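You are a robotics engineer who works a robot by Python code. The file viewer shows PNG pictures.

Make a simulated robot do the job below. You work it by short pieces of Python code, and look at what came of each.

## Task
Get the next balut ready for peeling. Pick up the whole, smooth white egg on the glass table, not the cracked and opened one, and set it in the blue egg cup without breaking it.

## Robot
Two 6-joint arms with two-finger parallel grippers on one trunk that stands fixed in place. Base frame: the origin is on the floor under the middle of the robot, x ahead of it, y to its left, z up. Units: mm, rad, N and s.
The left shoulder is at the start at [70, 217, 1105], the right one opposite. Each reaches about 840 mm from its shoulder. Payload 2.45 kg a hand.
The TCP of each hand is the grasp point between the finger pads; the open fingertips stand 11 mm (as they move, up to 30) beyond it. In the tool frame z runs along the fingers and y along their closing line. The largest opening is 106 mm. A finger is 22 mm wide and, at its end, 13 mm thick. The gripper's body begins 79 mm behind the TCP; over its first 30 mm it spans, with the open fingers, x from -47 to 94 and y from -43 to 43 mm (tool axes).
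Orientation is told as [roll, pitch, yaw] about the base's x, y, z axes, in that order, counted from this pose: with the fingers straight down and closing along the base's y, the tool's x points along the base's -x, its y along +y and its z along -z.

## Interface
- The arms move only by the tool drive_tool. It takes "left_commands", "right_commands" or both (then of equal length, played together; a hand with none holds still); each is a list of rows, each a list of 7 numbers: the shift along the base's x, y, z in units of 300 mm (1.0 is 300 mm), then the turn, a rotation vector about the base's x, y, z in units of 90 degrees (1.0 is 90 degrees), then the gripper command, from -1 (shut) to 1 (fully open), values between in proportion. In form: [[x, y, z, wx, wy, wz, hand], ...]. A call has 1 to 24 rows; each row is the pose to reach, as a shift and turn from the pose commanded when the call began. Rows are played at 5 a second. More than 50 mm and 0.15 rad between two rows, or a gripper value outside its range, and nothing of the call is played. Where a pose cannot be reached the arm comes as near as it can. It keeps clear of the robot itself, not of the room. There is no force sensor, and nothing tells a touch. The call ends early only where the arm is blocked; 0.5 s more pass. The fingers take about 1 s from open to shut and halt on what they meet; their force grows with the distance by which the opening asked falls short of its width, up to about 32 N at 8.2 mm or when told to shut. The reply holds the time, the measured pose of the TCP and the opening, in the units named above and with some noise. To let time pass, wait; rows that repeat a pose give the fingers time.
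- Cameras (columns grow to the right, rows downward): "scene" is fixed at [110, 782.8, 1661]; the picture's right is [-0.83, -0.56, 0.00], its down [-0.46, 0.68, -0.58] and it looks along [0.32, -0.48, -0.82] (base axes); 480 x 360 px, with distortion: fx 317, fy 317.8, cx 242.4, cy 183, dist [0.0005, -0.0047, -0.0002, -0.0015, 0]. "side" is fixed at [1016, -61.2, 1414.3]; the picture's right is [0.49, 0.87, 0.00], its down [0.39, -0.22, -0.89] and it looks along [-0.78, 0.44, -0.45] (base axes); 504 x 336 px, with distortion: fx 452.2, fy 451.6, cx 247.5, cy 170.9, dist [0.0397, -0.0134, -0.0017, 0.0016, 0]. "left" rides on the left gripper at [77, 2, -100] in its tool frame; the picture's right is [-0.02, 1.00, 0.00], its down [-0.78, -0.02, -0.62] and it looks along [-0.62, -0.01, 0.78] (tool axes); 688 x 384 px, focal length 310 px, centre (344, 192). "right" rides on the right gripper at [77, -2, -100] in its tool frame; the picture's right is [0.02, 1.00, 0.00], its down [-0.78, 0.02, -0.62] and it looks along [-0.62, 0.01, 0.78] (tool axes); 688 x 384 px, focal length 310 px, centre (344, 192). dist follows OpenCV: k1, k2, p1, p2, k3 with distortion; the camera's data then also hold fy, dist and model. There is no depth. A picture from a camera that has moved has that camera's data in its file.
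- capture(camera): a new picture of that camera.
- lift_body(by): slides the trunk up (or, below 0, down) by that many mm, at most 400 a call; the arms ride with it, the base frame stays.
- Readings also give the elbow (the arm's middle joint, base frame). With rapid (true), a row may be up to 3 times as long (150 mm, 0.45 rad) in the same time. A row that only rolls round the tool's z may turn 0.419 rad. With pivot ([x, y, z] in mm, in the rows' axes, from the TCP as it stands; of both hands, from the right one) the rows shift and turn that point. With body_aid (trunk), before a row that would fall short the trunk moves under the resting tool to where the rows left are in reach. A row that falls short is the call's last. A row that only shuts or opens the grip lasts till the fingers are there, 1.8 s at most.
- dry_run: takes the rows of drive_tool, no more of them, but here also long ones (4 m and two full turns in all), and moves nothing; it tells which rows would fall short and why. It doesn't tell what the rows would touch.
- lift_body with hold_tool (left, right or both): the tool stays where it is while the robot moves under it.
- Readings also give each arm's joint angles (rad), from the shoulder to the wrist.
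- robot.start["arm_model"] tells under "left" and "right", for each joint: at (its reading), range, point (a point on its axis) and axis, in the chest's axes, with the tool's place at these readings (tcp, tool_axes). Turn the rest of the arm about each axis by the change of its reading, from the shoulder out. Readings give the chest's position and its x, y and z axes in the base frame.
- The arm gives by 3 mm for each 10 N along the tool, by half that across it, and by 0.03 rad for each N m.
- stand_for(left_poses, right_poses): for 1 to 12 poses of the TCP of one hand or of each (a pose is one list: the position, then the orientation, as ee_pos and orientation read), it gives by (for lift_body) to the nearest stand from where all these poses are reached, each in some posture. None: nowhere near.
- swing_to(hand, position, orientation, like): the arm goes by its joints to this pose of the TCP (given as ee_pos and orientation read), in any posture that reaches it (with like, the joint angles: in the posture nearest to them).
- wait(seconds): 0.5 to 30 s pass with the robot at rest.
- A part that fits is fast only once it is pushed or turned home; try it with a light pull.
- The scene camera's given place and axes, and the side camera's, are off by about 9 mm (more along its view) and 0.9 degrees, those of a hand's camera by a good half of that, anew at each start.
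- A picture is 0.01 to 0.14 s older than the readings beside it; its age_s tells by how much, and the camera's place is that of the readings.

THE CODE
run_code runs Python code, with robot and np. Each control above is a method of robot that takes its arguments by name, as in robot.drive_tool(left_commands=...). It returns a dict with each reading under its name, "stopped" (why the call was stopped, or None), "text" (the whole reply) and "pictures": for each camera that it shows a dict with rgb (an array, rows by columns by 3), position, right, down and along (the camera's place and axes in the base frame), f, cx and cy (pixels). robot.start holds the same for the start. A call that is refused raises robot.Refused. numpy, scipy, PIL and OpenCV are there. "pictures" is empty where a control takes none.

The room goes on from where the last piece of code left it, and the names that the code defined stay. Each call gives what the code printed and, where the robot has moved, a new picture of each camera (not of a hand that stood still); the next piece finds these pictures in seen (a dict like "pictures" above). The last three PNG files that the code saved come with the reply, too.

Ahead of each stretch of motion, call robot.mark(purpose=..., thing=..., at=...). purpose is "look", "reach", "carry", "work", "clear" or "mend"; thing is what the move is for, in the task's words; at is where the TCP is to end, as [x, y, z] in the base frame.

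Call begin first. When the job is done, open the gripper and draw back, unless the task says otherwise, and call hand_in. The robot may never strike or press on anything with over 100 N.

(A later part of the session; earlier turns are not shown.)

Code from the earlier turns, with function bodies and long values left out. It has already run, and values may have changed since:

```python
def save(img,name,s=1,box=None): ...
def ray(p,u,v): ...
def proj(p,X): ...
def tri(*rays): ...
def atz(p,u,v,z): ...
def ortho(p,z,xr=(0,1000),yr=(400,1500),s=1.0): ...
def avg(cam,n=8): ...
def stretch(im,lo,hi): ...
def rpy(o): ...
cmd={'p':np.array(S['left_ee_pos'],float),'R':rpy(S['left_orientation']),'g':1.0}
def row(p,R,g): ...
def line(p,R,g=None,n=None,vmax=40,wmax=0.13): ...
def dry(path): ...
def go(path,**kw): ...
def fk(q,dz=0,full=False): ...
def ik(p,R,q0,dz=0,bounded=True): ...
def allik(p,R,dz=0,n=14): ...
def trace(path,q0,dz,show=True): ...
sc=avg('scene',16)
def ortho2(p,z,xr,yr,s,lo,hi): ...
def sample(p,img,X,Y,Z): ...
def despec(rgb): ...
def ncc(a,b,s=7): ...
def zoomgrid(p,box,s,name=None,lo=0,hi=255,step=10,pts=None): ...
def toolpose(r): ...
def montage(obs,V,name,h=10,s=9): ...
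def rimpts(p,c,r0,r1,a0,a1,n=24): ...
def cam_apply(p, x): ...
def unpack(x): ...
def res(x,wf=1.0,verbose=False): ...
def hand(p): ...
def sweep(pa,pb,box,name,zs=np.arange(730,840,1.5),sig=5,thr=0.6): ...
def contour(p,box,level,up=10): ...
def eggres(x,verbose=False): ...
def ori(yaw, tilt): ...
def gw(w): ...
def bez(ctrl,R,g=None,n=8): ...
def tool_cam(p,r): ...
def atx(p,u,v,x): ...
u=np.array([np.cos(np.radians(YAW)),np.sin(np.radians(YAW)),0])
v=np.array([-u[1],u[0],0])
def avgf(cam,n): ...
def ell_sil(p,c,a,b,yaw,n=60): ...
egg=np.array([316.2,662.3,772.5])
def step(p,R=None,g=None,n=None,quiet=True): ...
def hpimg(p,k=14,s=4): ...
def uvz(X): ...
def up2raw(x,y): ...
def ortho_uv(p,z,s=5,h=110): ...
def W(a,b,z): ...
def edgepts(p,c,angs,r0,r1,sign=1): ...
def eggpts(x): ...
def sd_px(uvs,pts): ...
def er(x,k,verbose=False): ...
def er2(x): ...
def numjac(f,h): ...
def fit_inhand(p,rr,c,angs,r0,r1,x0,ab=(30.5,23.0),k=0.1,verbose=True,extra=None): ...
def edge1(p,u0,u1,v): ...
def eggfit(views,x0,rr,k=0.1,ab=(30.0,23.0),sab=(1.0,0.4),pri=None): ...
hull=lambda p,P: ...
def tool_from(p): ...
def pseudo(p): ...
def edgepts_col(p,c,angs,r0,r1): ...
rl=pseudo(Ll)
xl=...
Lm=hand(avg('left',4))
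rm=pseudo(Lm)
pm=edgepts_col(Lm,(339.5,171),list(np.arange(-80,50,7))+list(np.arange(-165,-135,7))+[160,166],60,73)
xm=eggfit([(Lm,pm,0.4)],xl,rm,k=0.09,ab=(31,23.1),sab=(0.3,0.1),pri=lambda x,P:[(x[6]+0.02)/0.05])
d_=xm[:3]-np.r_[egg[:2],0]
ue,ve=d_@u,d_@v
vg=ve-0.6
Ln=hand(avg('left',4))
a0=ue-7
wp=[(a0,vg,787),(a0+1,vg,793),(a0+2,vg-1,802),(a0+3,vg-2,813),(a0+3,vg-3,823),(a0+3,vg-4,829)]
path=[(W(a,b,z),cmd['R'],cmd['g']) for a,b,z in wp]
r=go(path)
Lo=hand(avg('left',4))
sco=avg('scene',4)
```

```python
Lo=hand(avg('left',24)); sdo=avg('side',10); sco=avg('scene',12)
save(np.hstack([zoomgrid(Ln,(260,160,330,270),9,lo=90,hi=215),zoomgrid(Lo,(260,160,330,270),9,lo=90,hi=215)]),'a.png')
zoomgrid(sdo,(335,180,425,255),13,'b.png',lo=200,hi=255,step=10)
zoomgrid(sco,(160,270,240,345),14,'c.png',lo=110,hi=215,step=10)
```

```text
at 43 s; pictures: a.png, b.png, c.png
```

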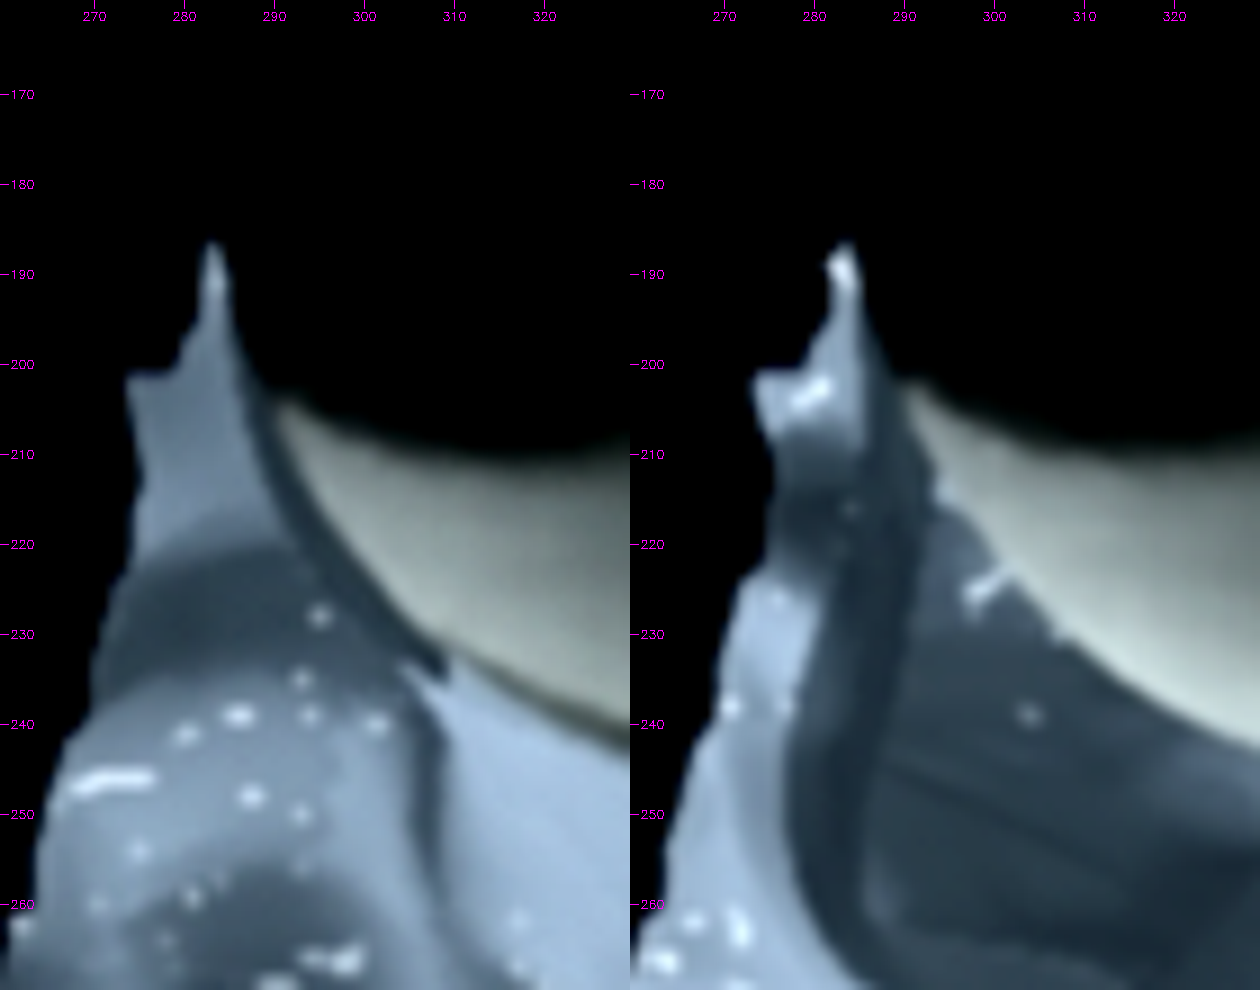

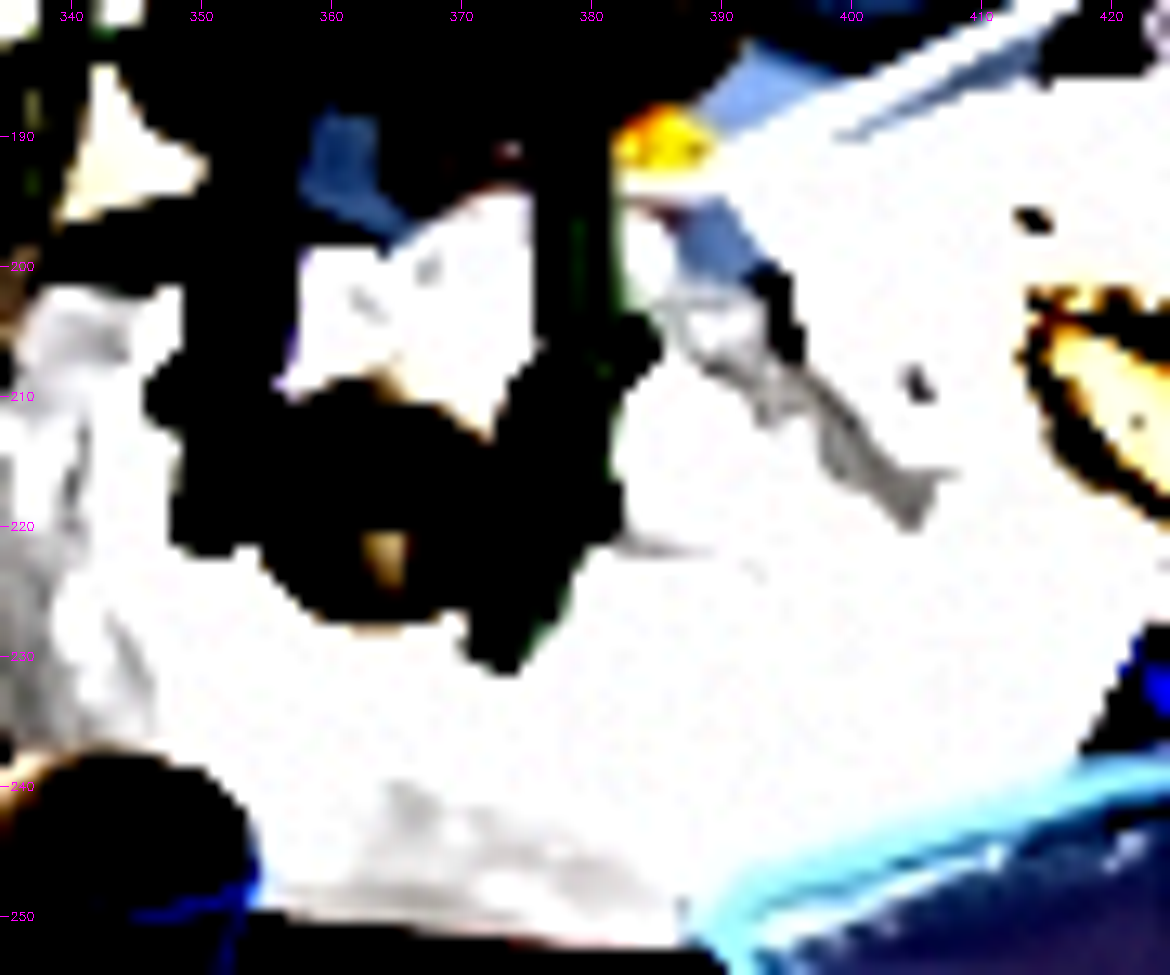

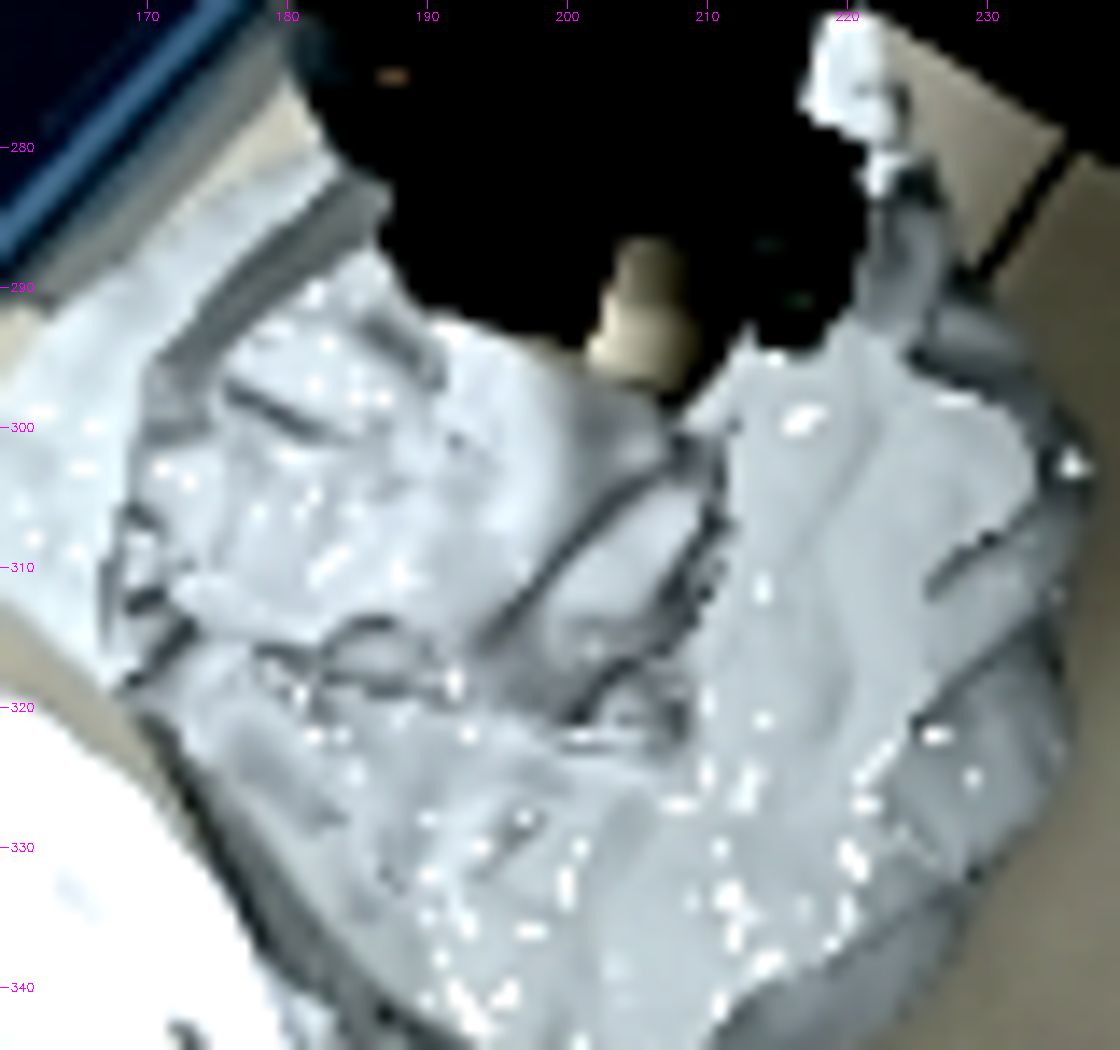

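```python
ro=pseudo(Lo)
po=edgepts_col(Lo,(342,171),list(np.arange(-140,-38,8))+list(np.arange(20,70,8)),60,73)
xo=eggfit([(Lo,po,0.4)],np.r_[ro['left_ee_pos']+6*u-[0,0,11],31,23.1,np.radians(111),0.001],ro,k=0.09,ab=(31.1,23.1),sab=(0.3,0.1),pri=lambda x,P:[x[6]/0.1])
cmd['p']=np.array(ro['left_ee_pos'])*0.5+cmd['p']*0.5
g44=cmd['g']
wp=[(-39,-14,824,44),(-35,-15.5,814,44),(-32,-16,802,44),(-30.5,-16,792,44),(-30,-16,786.5,44),(-30,-16,784.2,44),(-30,-16,783.7,44),(-30,-16,783.7,49),(-30,-16,783.7,55),(-30,-16,783.7,55),(-34,-16,784,55),(-39,-15,784,55),(-40,-10,784,55),(-40,-4,784,55),(-40,1,784,55),(-40,2.5,784,55),(-39,0,784,55),(-37,-2,784,55)]
path=[(W(a,b,z),cmd['R'],gw(w)) for a,b,z,w in wp]
d=dry(path)
robot.mark(purpose="mend",thing="whole white egg, with the plastic film caught in the grip",at=[float(x) for x in W(-37,-2,784)])
r=go(path); print(uvz(r['left_ee_pos']))
Lp=hand(avg('left',4)); print(pseudo(Lp),uvz(pseudo(Lp)['left_ee_pos']))
zoomgrid(Lp,(200,60,500,340),4,'a.png',lo=10,hi=230,step=20)
```

```text
cost 14.9 centre tool [-6.66  1.4  13.51] axis tool [-1.    0.05  0.02] ab [31.05 23.1 ] yaw,pitch [113.88  -1.47] lowest -36.7
every row is in reach
clock: 47.0
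left_ee_pos: [332.0, 627.3, 784.8]
left_orientation: [0.006, 0.008, 1.939]
left_grip_width: 54.1
left_joint angles: [-0.094, 0.981, 0.0, 1.007, 1.112, -1.189, 1.436]
left_elbow: [81.8, 461.2, 1136.2]
right_ee_pos: [607.1, 5.0, 1319.9]
right_orientation: [-0.002, 0.003, -0.001]
right_grip_width: 105.9
right_joint angles: [1.934, -0.36, 0.0, 0.091, 0.138, -2.0, 0.396]
right_elbow: [317.0, -111.6, 1434.2]
left joints allow a turn about the tool's z of: [4.363, -1.571]
trunk travel left (down, up): [-777.0, 163.0]
chest position: [3.8, 2.6, 1304.7]
chest axes: [[1.0, 0.0, -0.0029], [0.0, 1.0, -0.0023], [0.0029, 0.0023, 1.0]]
[-38.  -1. 785.]
{'left_ee_pos': array([332.25, 627.63, 783.25]), 'left_orientation': array([0.01, 0.01, 1.94])} [-38.  -1. 783.]
at 47 s; pictures: scene, left, side, a.png
```

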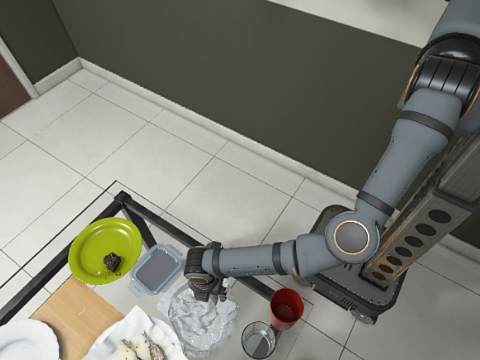

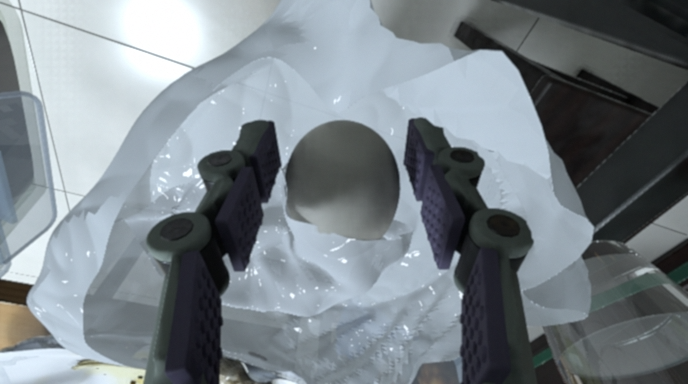

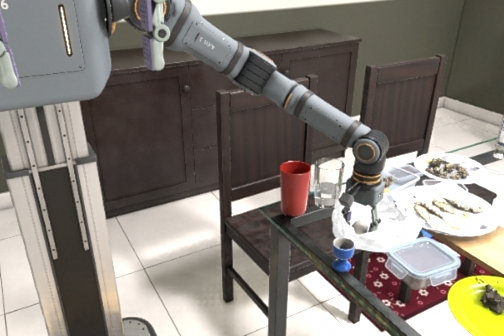

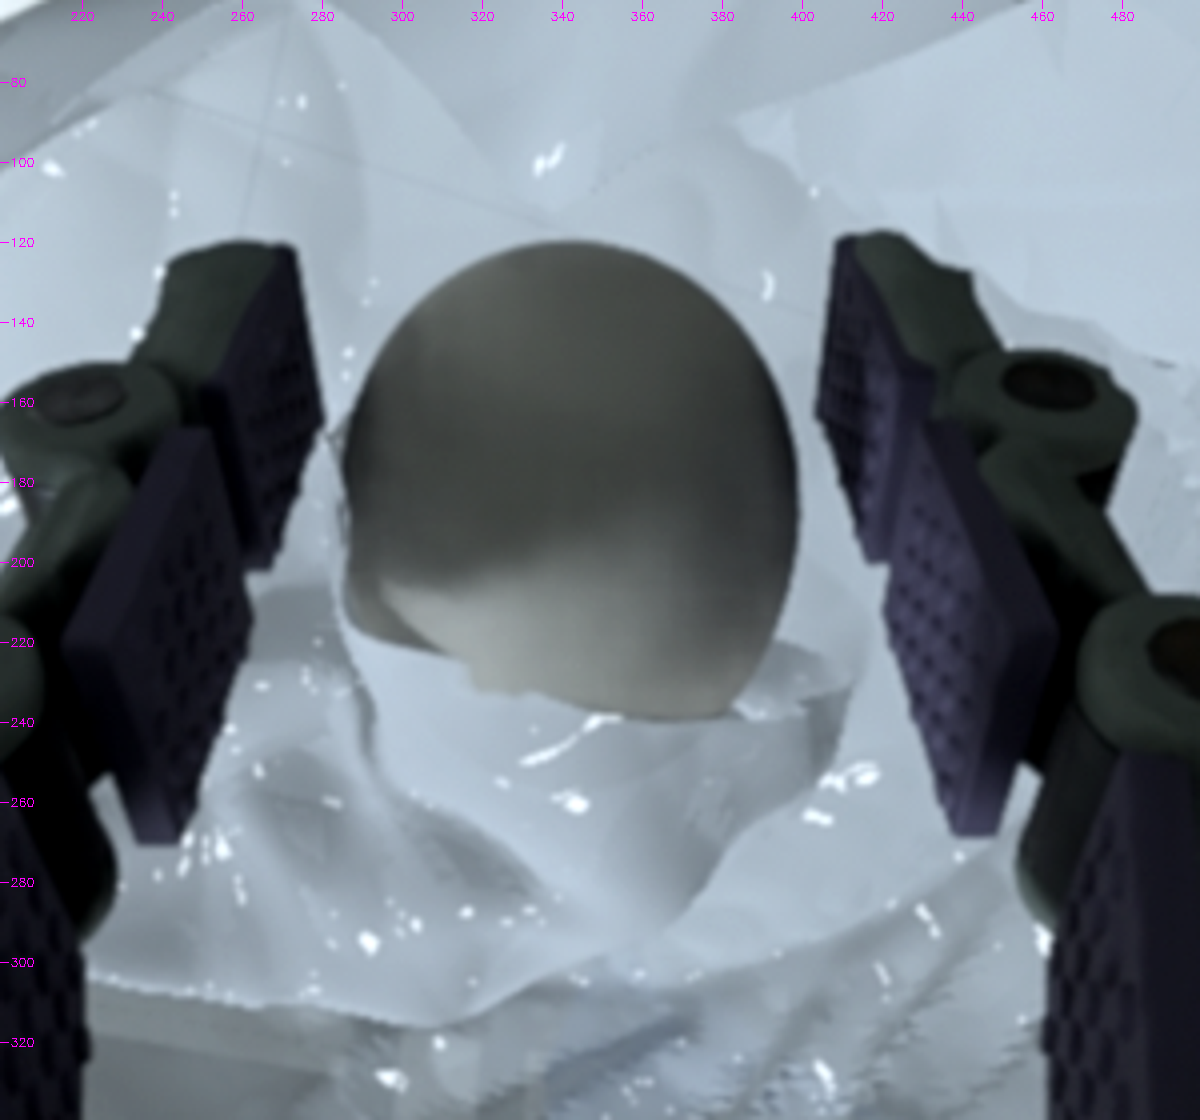

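```python
rp=pseudo(Lp)
pp_=edgepts_col(Lp,(343,186),list(np.arange(-165,35,8)),57,67)
xp=eggfit([(Lp,pp_,0.4)],np.r_[W(-23,-1,773),31,23.1,np.radians(111),0.001],rp,k=0.09,ab=(31.1,23.1),sab=(0.3,0.1),pri=lambda x,P:[(x[6]+0.02)/0.05]); print(uvz(xp[:3]))
cmd['p']=np.array(rp['left_ee_pos'])*0.5+cmd['p']*0.5
wp=[(-37,-1.5,792),(-36,-1.5,808),(-30,-2,825),(-16,-3,837),(2,-5,842),(16,-6,842),(22,-6,841)]
path=[(W(a,b,z),cmd['R'],gw(55)) for a,b,z in wp]
d=dry(path)
if 'every row' in d['text']:
    robot.mark(purpose="reach",thing="plastic film beside the egg",at=[float(x) for x in W(25,-6,790)])
    r=go(path); print(uvz(r['left_ee_pos']))
    Lq=hand(avg('left',12)); print(pseudo(Lq),uvz(pseudo(Lq)['left_ee_pos']))
    zoomgrid(Lq,(150,0,530,260),4,'a.png',lo=90,hi=220,step=20)
    save(ortho_uv(Lq,772,4),'b.png')
```

```text
cost 0.9 centre tool [-14.18   0.94  11.43] axis tool [-1.   -0.01 -0.  ] ab [31.13 23.1 ] yaw,pitch [110.48  -0.48] lowest -34.7
[-24.  -1. 772.]
every row is in reach
clock: 48.8
left_ee_pos: [314.2, 682.6, 841.2]
left_orientation: [0.006, 0.008, 1.939]
left_grip_width: 54.1
left_joint angles: [-0.147, 1.155, 0.0, 0.944, 1.325, -1.215, 1.326]
left_elbow: [83.0, 489.7, 1182.3]
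right_ee_pos: [607.0, 5.0, 1320.0]
right_orientation: [-0.002, 0.003, -0.001]
right_grip_width: 105.9
right_joint angles: [1.934, -0.36, 0.0, 0.091, 0.138, -2.0, 0.394]
right_elbow: [317.0, -111.6, 1434.2]
left joints allow a turn about the tool's z of: [4.189, -1.571]
trunk travel left (down, up): [-777.0, 163.0]
chest position: [3.7, 2.8, 1304.7]
chest axes: [[1.0, 0.0, -0.0028], [0.0, 1.0, -0.0025], [0.0028, 0.0025, 1.0]]
[ 19.  -6. 841.]
{'left_ee_pos': array([314.86, 683.55, 841.85]), 'left_orientation': array([0.01, 0.01, 1.94])} [ 20.  -7. 842.]
at 49 s; pictures: scene, left, side, a.png, b.png
```

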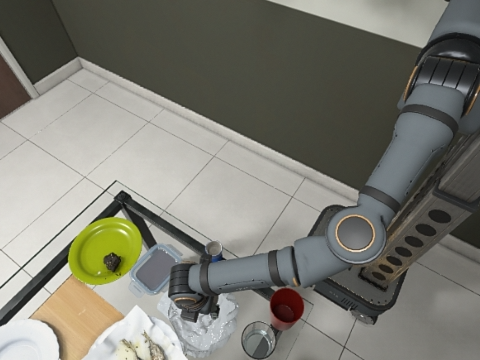

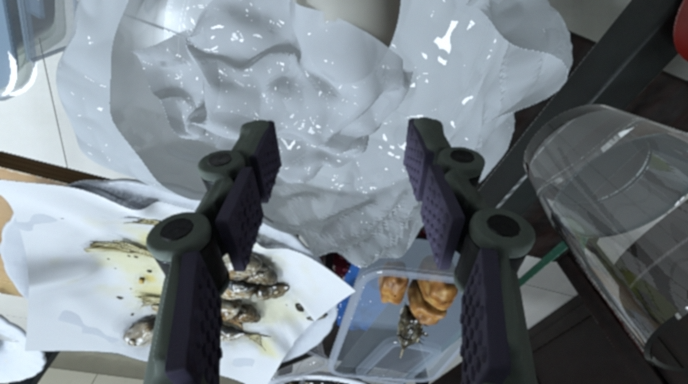

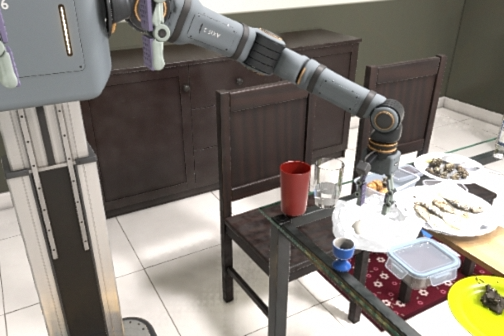

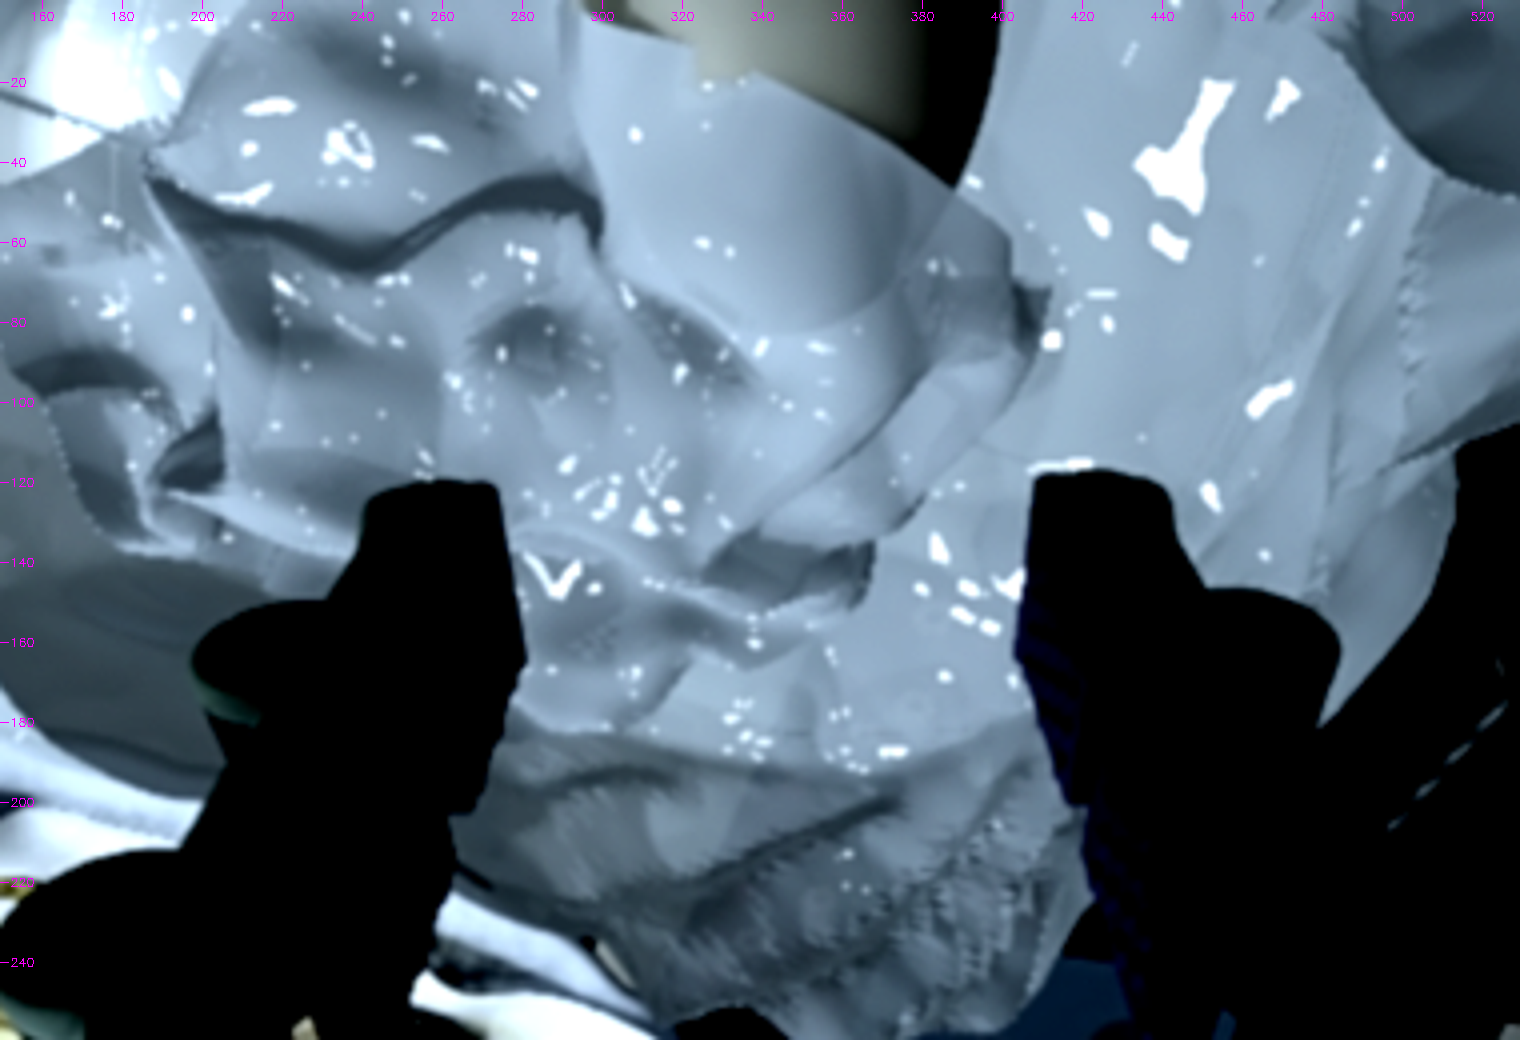

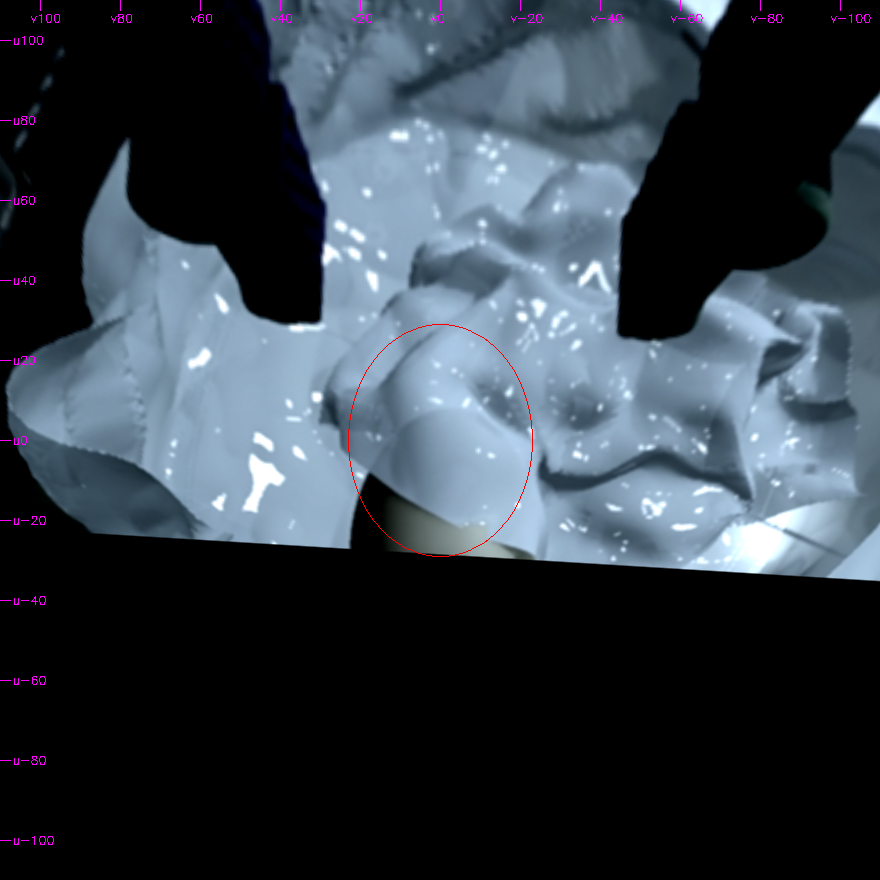

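```python
cmd['p']=np.array(pseudo(Lq)['left_ee_pos'])*0.5+cmd['p']*0.5
wp=[(24,-8,833,55),(25,-9,819,55),(25,-9,804,55),(25,-9,792,55),(25,-9,785.5,55),(25,-9,784,55),(25,-9,784,25),(25,-9,784,0),(25,-9,784,0),(26,-9,788,0),(29,-8,797,0),(35,-5,808,0),(42,0,816,0),(47,5,819,0)]
path=[(W(a,b,z),cmd['R'],gw(w)) for a,b,z,w in wp]
d=dry(path)
if 'every row' in d['text']:
    robot.mark(purpose="work",thing="plastic film beside the egg",at=[float(x) for x in W(50,18,788)])
    r=go(path); print(uvz(r['left_ee_pos']))
    Lr=hand(avg('left',3)); print(pseudo(Lr),uvz(pseudo(Lr)['left_ee_pos'])); scr=avg('scene',4); sdr=avg('side',3)
    zoomgrid(Lr,(150,0,530,260),4,'a.png',lo=90,hi=220,step=20)
    save(np.hstack([zoomgrid(scr,(150,255,250,360),7,lo=100,hi=225),zoomgrid(sdr,(325,160,425,265),7,lo=100,hi=255)]),'c.png')
```

```text
every row is in reach
clock: 62.1
left_ee_pos: [291.8, 704.7, 820.0]
left_orientation: [0.006, 0.007, 1.937]
left_grip_width: 2.2
left_joint angles: [-0.045, 1.087, 0.0, 0.766, 1.262, -1.203, 1.18]
left_elbow: [92.6, 481.5, 1164.9]
right_ee_pos: [606.9, 4.8, 1320.0]
right_orientation: [-0.002, 0.003, -0.001]
right_grip_width: 105.9
right_joint angles: [1.934, -0.36, 0.0, 0.091, 0.138, -2.0, 0.394]
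right_elbow: [317.0, -111.6, 1434.2]
left joints allow a turn about the tool's z of: [4.189, -1.745]
trunk travel left (down, up): [-777.0, 163.0]
chest position: [3.5, 2.8, 1304.7]
chest axes: [[1.0, -0.0001, -0.0027], [0.0, 1.0, -0.0024], [0.0027, 0.0024, 1.0]]
[ 49.   6. 820.]
{'left_ee_pos': array([294.25, 706.01, 818.35]), 'left_orientation': array([0.01, 0.01, 1.94])} [ 49.   3. 818.]
at 63 s; pictures: scene, left, side, a.png, c.png
```

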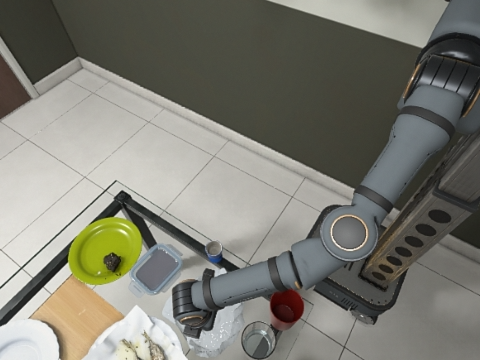

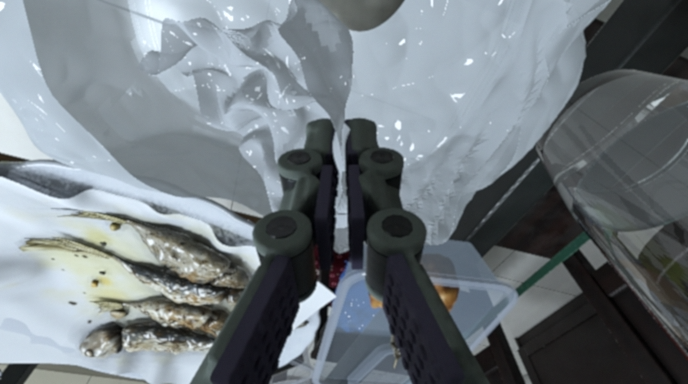

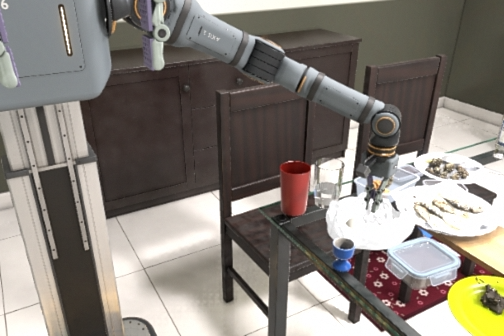

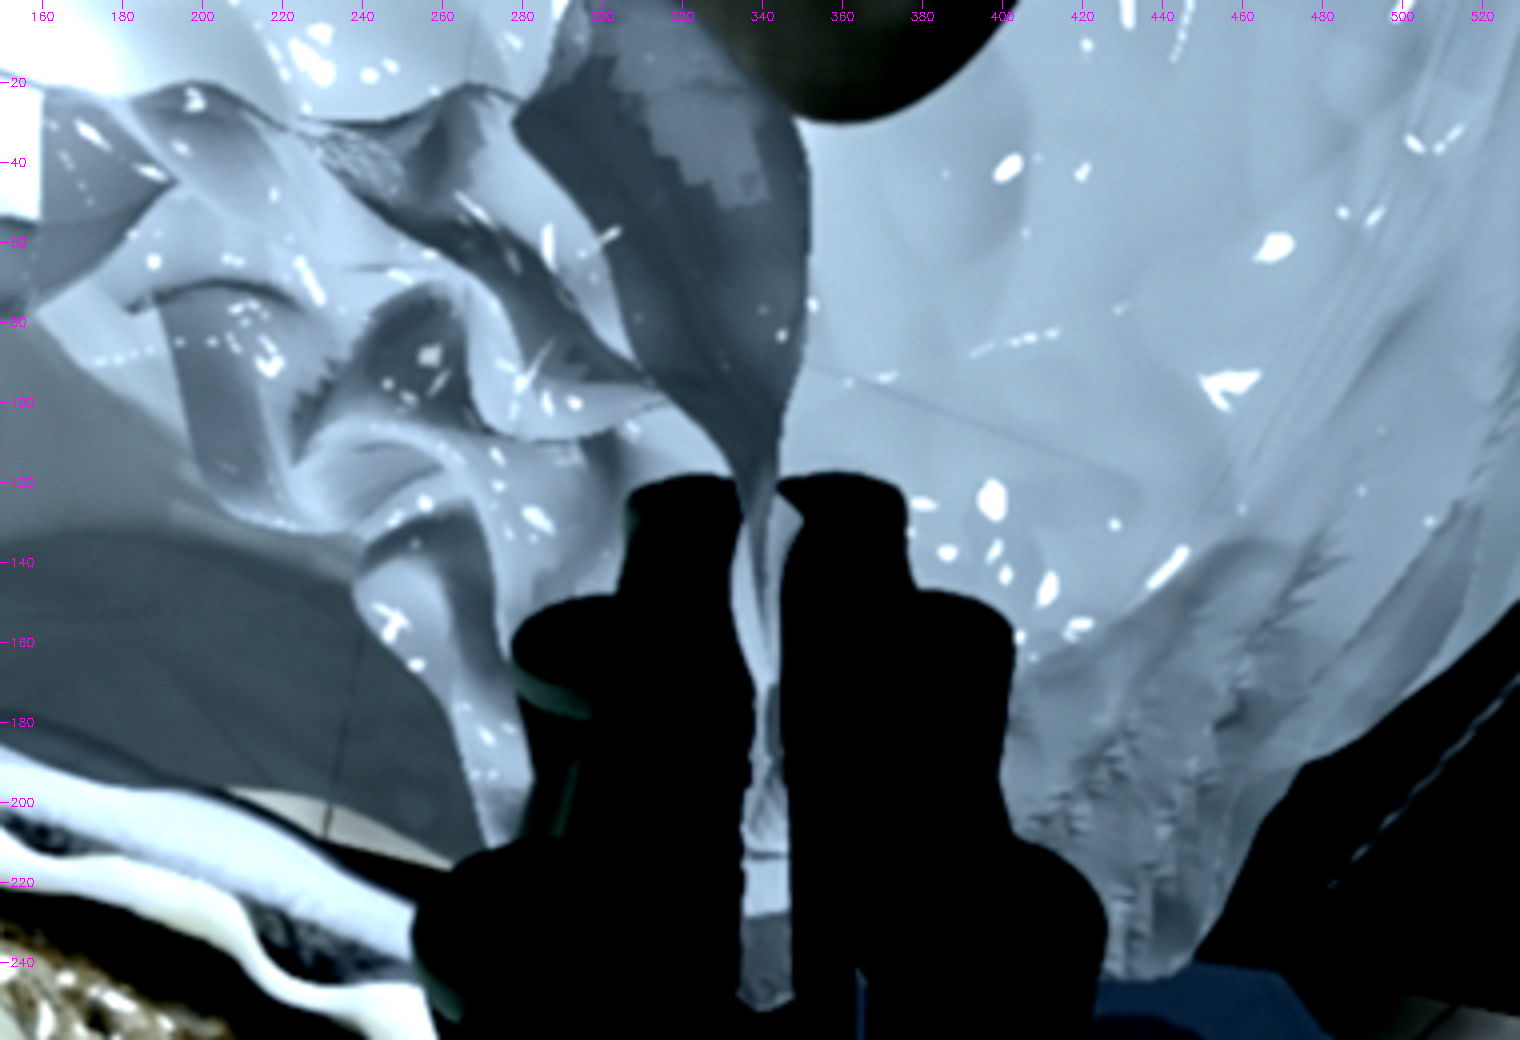

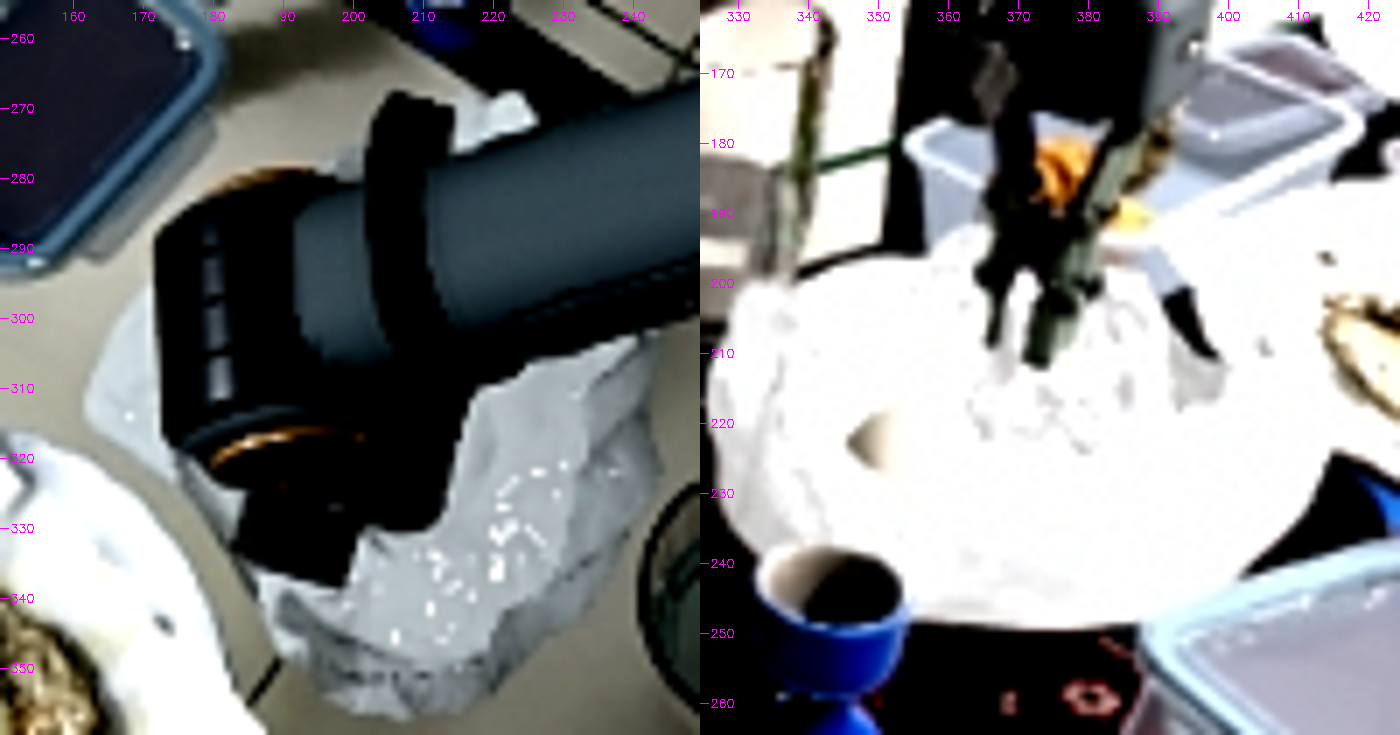

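```python
cmd['p']=np.array(pseudo(Lr)['left_ee_pos'])*0.5+cmd['p']*0.5
wp=[(51,3,819,116,0),(54,2,817,123,0),(56,1,812,130,0),(57,0,804,134,0),(57,0,798,136,0),(57,0,797,136,22),(57,0,798,136,44),(56,0,803,136,44),(53,0,817,134,48),(44,1,833,129,52),(28,3,844,123,56),(8,6,846,117,56),(-10,8,843,113,56),(-22,9,839,111,56),(-27,9,837,111,56)]
path=[(W(a,b,z),ori(y,0),gw(w)) for a,b,z,y,w in wp]
d=dry(path)
if 'every row' in d['text']:
    robot.mark(purpose="work",thing="plastic film beside the egg",at=[float(x) for x in W(57,0,797)])
    r=go(path[:9]); print(uvz(r['left_ee_pos']))
    Ls=hand(robot.capture(camera='left')['pictures']['left'])
    zoomgrid(Ls,(150,0,530,260),3,'a.png',lo=90,hi=220,step=20)
```

```text
every row is in reach
clock: 65.2
left_ee_pos: [293.6, 711.5, 819.3]
left_orientation: [0.002, 0.005, 2.341]
left_grip_width: 48.3
left_joint angles: [0.014, 1.07, 0.0, 0.707, 1.223, -1.206, 1.546]
left_elbow: [100.6, 478.7, 1161.5]
right_ee_pos: [606.6, 4.7, 1320.2]
right_orientation: [-0.002, 0.003, -0.001]
right_grip_width: 105.9
right_joint angles: [1.934, -0.36, 0.0, 0.091, 0.138, -2.0, 0.394]
right_elbow: [317.0, -111.6, 1434.2]
left joints allow a turn about the tool's z of: [4.538, -1.396]
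trunk travel left (down, up): [-777.0, 163.0]
chest position: [3.3, 1.9, 1304.3]
chest axes: [[1.0, 0.0, -0.0025], [0.0, 1.0, -0.0024], [0.0025, 0.0024, 1.0]]
[ 54.   2. 819.]
at 65 s; pictures: scene, left, side, a.png
```

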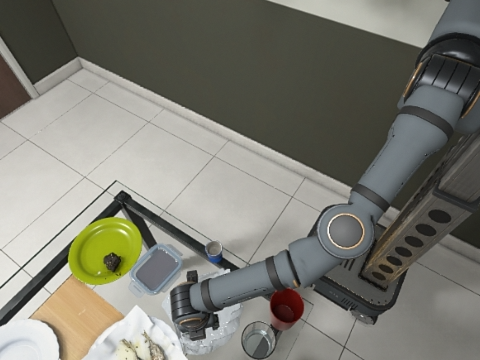

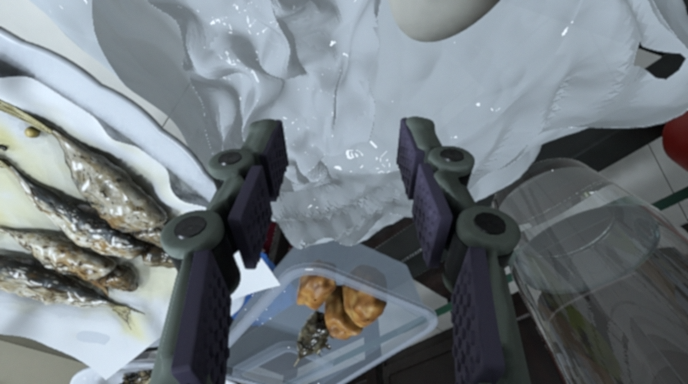

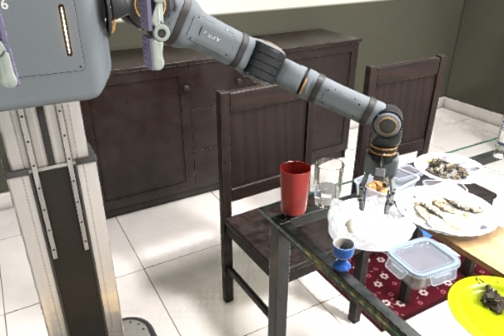

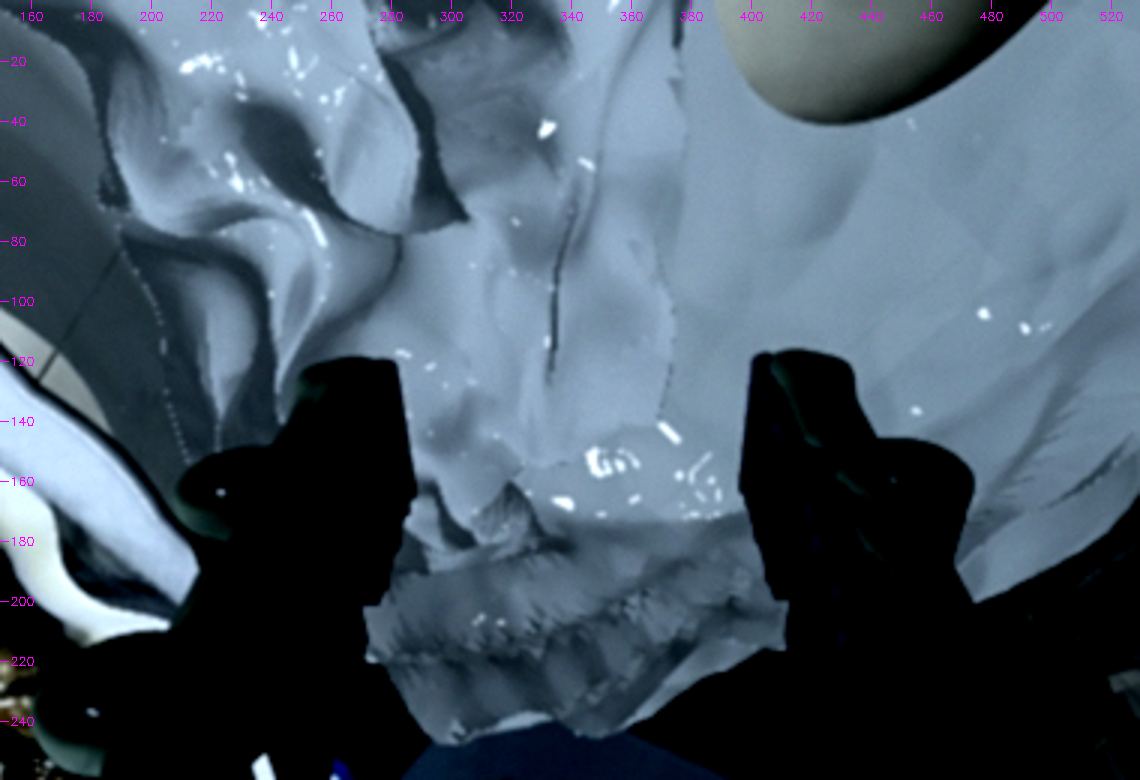

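```python
robot.mark(purpose="reach",thing="whole white egg",at=[float(x) for x in W(-30,12,783)])
rest=[(W(a,b,z),ori(y,0),gw(w)) for a,b,z,y,w in [(47,1,828,131,52),(35,3,838,126,56),(18,6,842,120,56),(0,9,841,115,56),(-15,11,837,112,56),(-24,12,833,111,56)]]
d=dry(rest)
if 'every row' in d['text']:
    r=go(rest); print(uvz(r['left_ee_pos']))
    Lt=hand(avg('left',12)); rt_=pseudo(Lt); print(rt_,uvz(rt_['left_ee_pos']))
    zoomgrid(Lt,(150,0,530,260),4,'a.png',lo=40,hi=220,step=20)
    save(ortho_uv(Lt,765,4),'b.png')
```

```text
every row is in reach
clock: 67.0
left_ee_pos: [312.8, 634.6, 833.7]
left_orientation: [0.0, 0.005, 1.937]
left_grip_width: 55.8
left_joint angles: [-0.419, 1.264, 0.0, 1.216, 1.442, -1.072, 1.55]
left_elbow: [59.3, 501.1, 1210.1]
right_ee_pos: [606.9, 5.0, 1320.0]
right_orientation: [-0.002, 0.003, -0.001]
right_grip_width: 105.9
right_joint angles: [1.934, -0.36, 0.0, 0.091, 0.138, -2.0, 0.396]
right_elbow: [317.0, -111.6, 1434.2]
left joints allow a turn about the tool's z of: [4.538, -1.396]
trunk travel left (down, up): [-777.0, 163.0]
chest position: [3.6, 1.9, 1304.3]
chest axes: [[1.0, 0.0, -0.0028], [0.0, 1.0, -0.0023], [0.0028, 0.0023, 1.0]]
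[-24.  14. 834.]
{'left_ee_pos': array([315.11, 636.09, 834.09]), 'left_orientation': array([0.  , 0.01, 1.94])} [-24.  11. 834.]
at 67 s; pictures: scene, left, side, a.png, b.png
```

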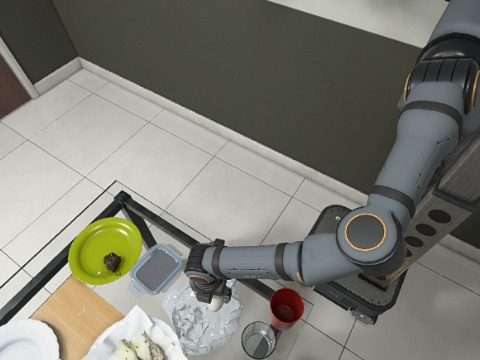

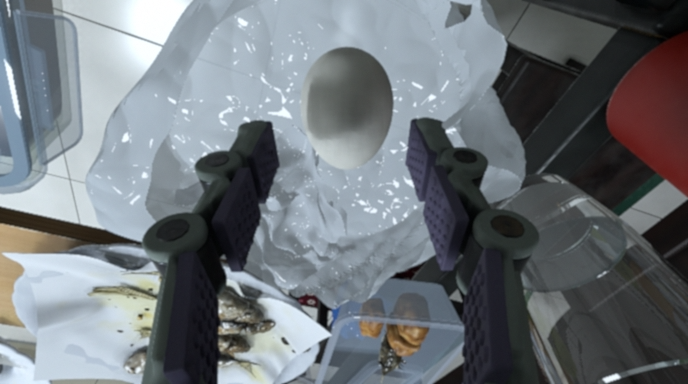

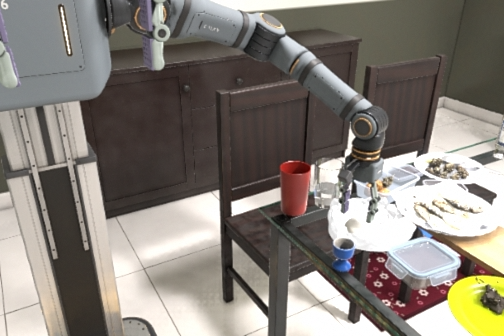

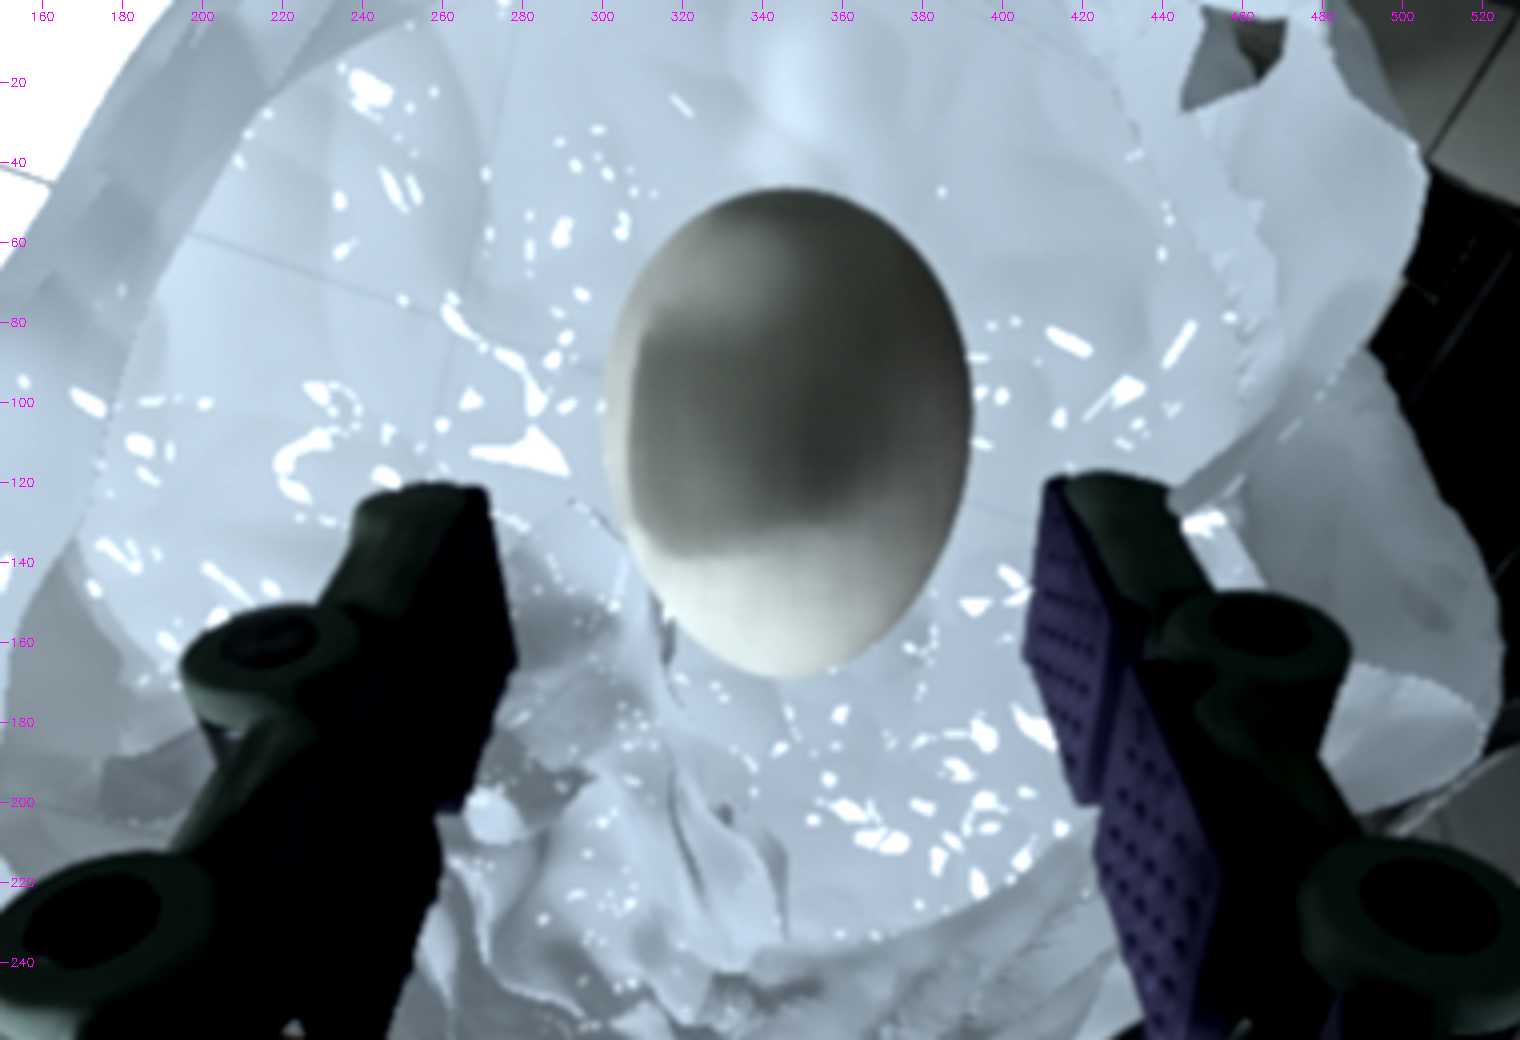

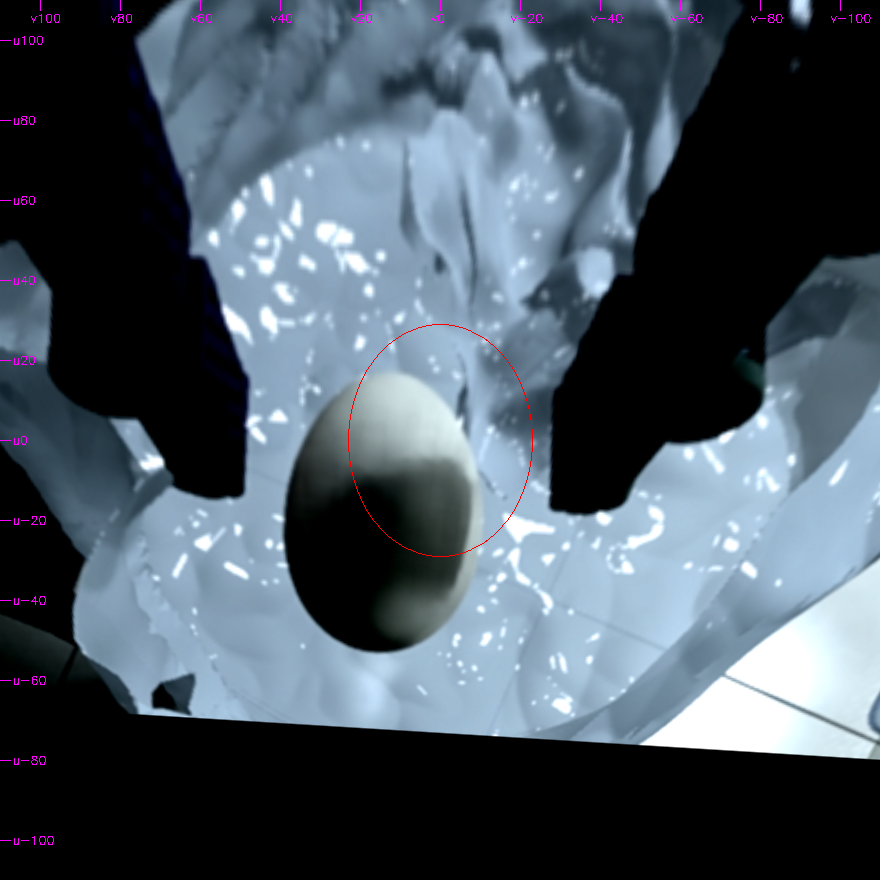

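```python
Lt=hand(avg('left',24))
pt=edgepts_col(Lt,(347,107),list(np.arange(-180,180,8)),46,61)
xt=eggfit([(Lt,pt,0.4)],np.r_[W(-22,14,773),31,23.1,np.radians(111),0.001],rt_,k=0.09,ab=(31.1,23.1),sab=(0.3,0.1),pri=lambda x,P:[(x[6]+0.02)/0.05])
d_=xt[:3]-np.r_[egg[:2],0]; ue,ve=d_@u,d_@v; print(ue,ve,xt[2])
for z in (753,760,770,780): print([uvz(atz(Lt,*q,z)) for q in ((291,124),(306,136),(277,127))])
save(np.hstack([zoomgrid(Lt,(260,90,340,200),9,lo=140,hi=215,pts=pt-0.5),zoomgrid(hpimg(Lt),(260,90,340,200),9)]),'a.png')
```

```text
cost 98.7 centre tool [-1.17  3.19 60.85] axis tool [-1.   -0.03 -0.05] ab [31.33 23.07] yaw,pitch [109.45   2.51] lowest -84.1
-22.779989330195512 14.613482270299295 773.2432539712983
[array([ -9., -19., 753.]), array([ -1., -12., 753.]), array([ -8., -28., 753.])]
[array([-13., -18., 760.]), array([ -4., -10., 760.]), array([-11., -26., 760.])]
[array([-17., -16., 770.]), array([-10.,  -9., 770.]), array([-16., -24., 770.])]
[array([-22., -14., 780.]), array([-15.,  -7., 780.]), array([-21., -21., 780.])]
at 67 s; pictures: a.png
```

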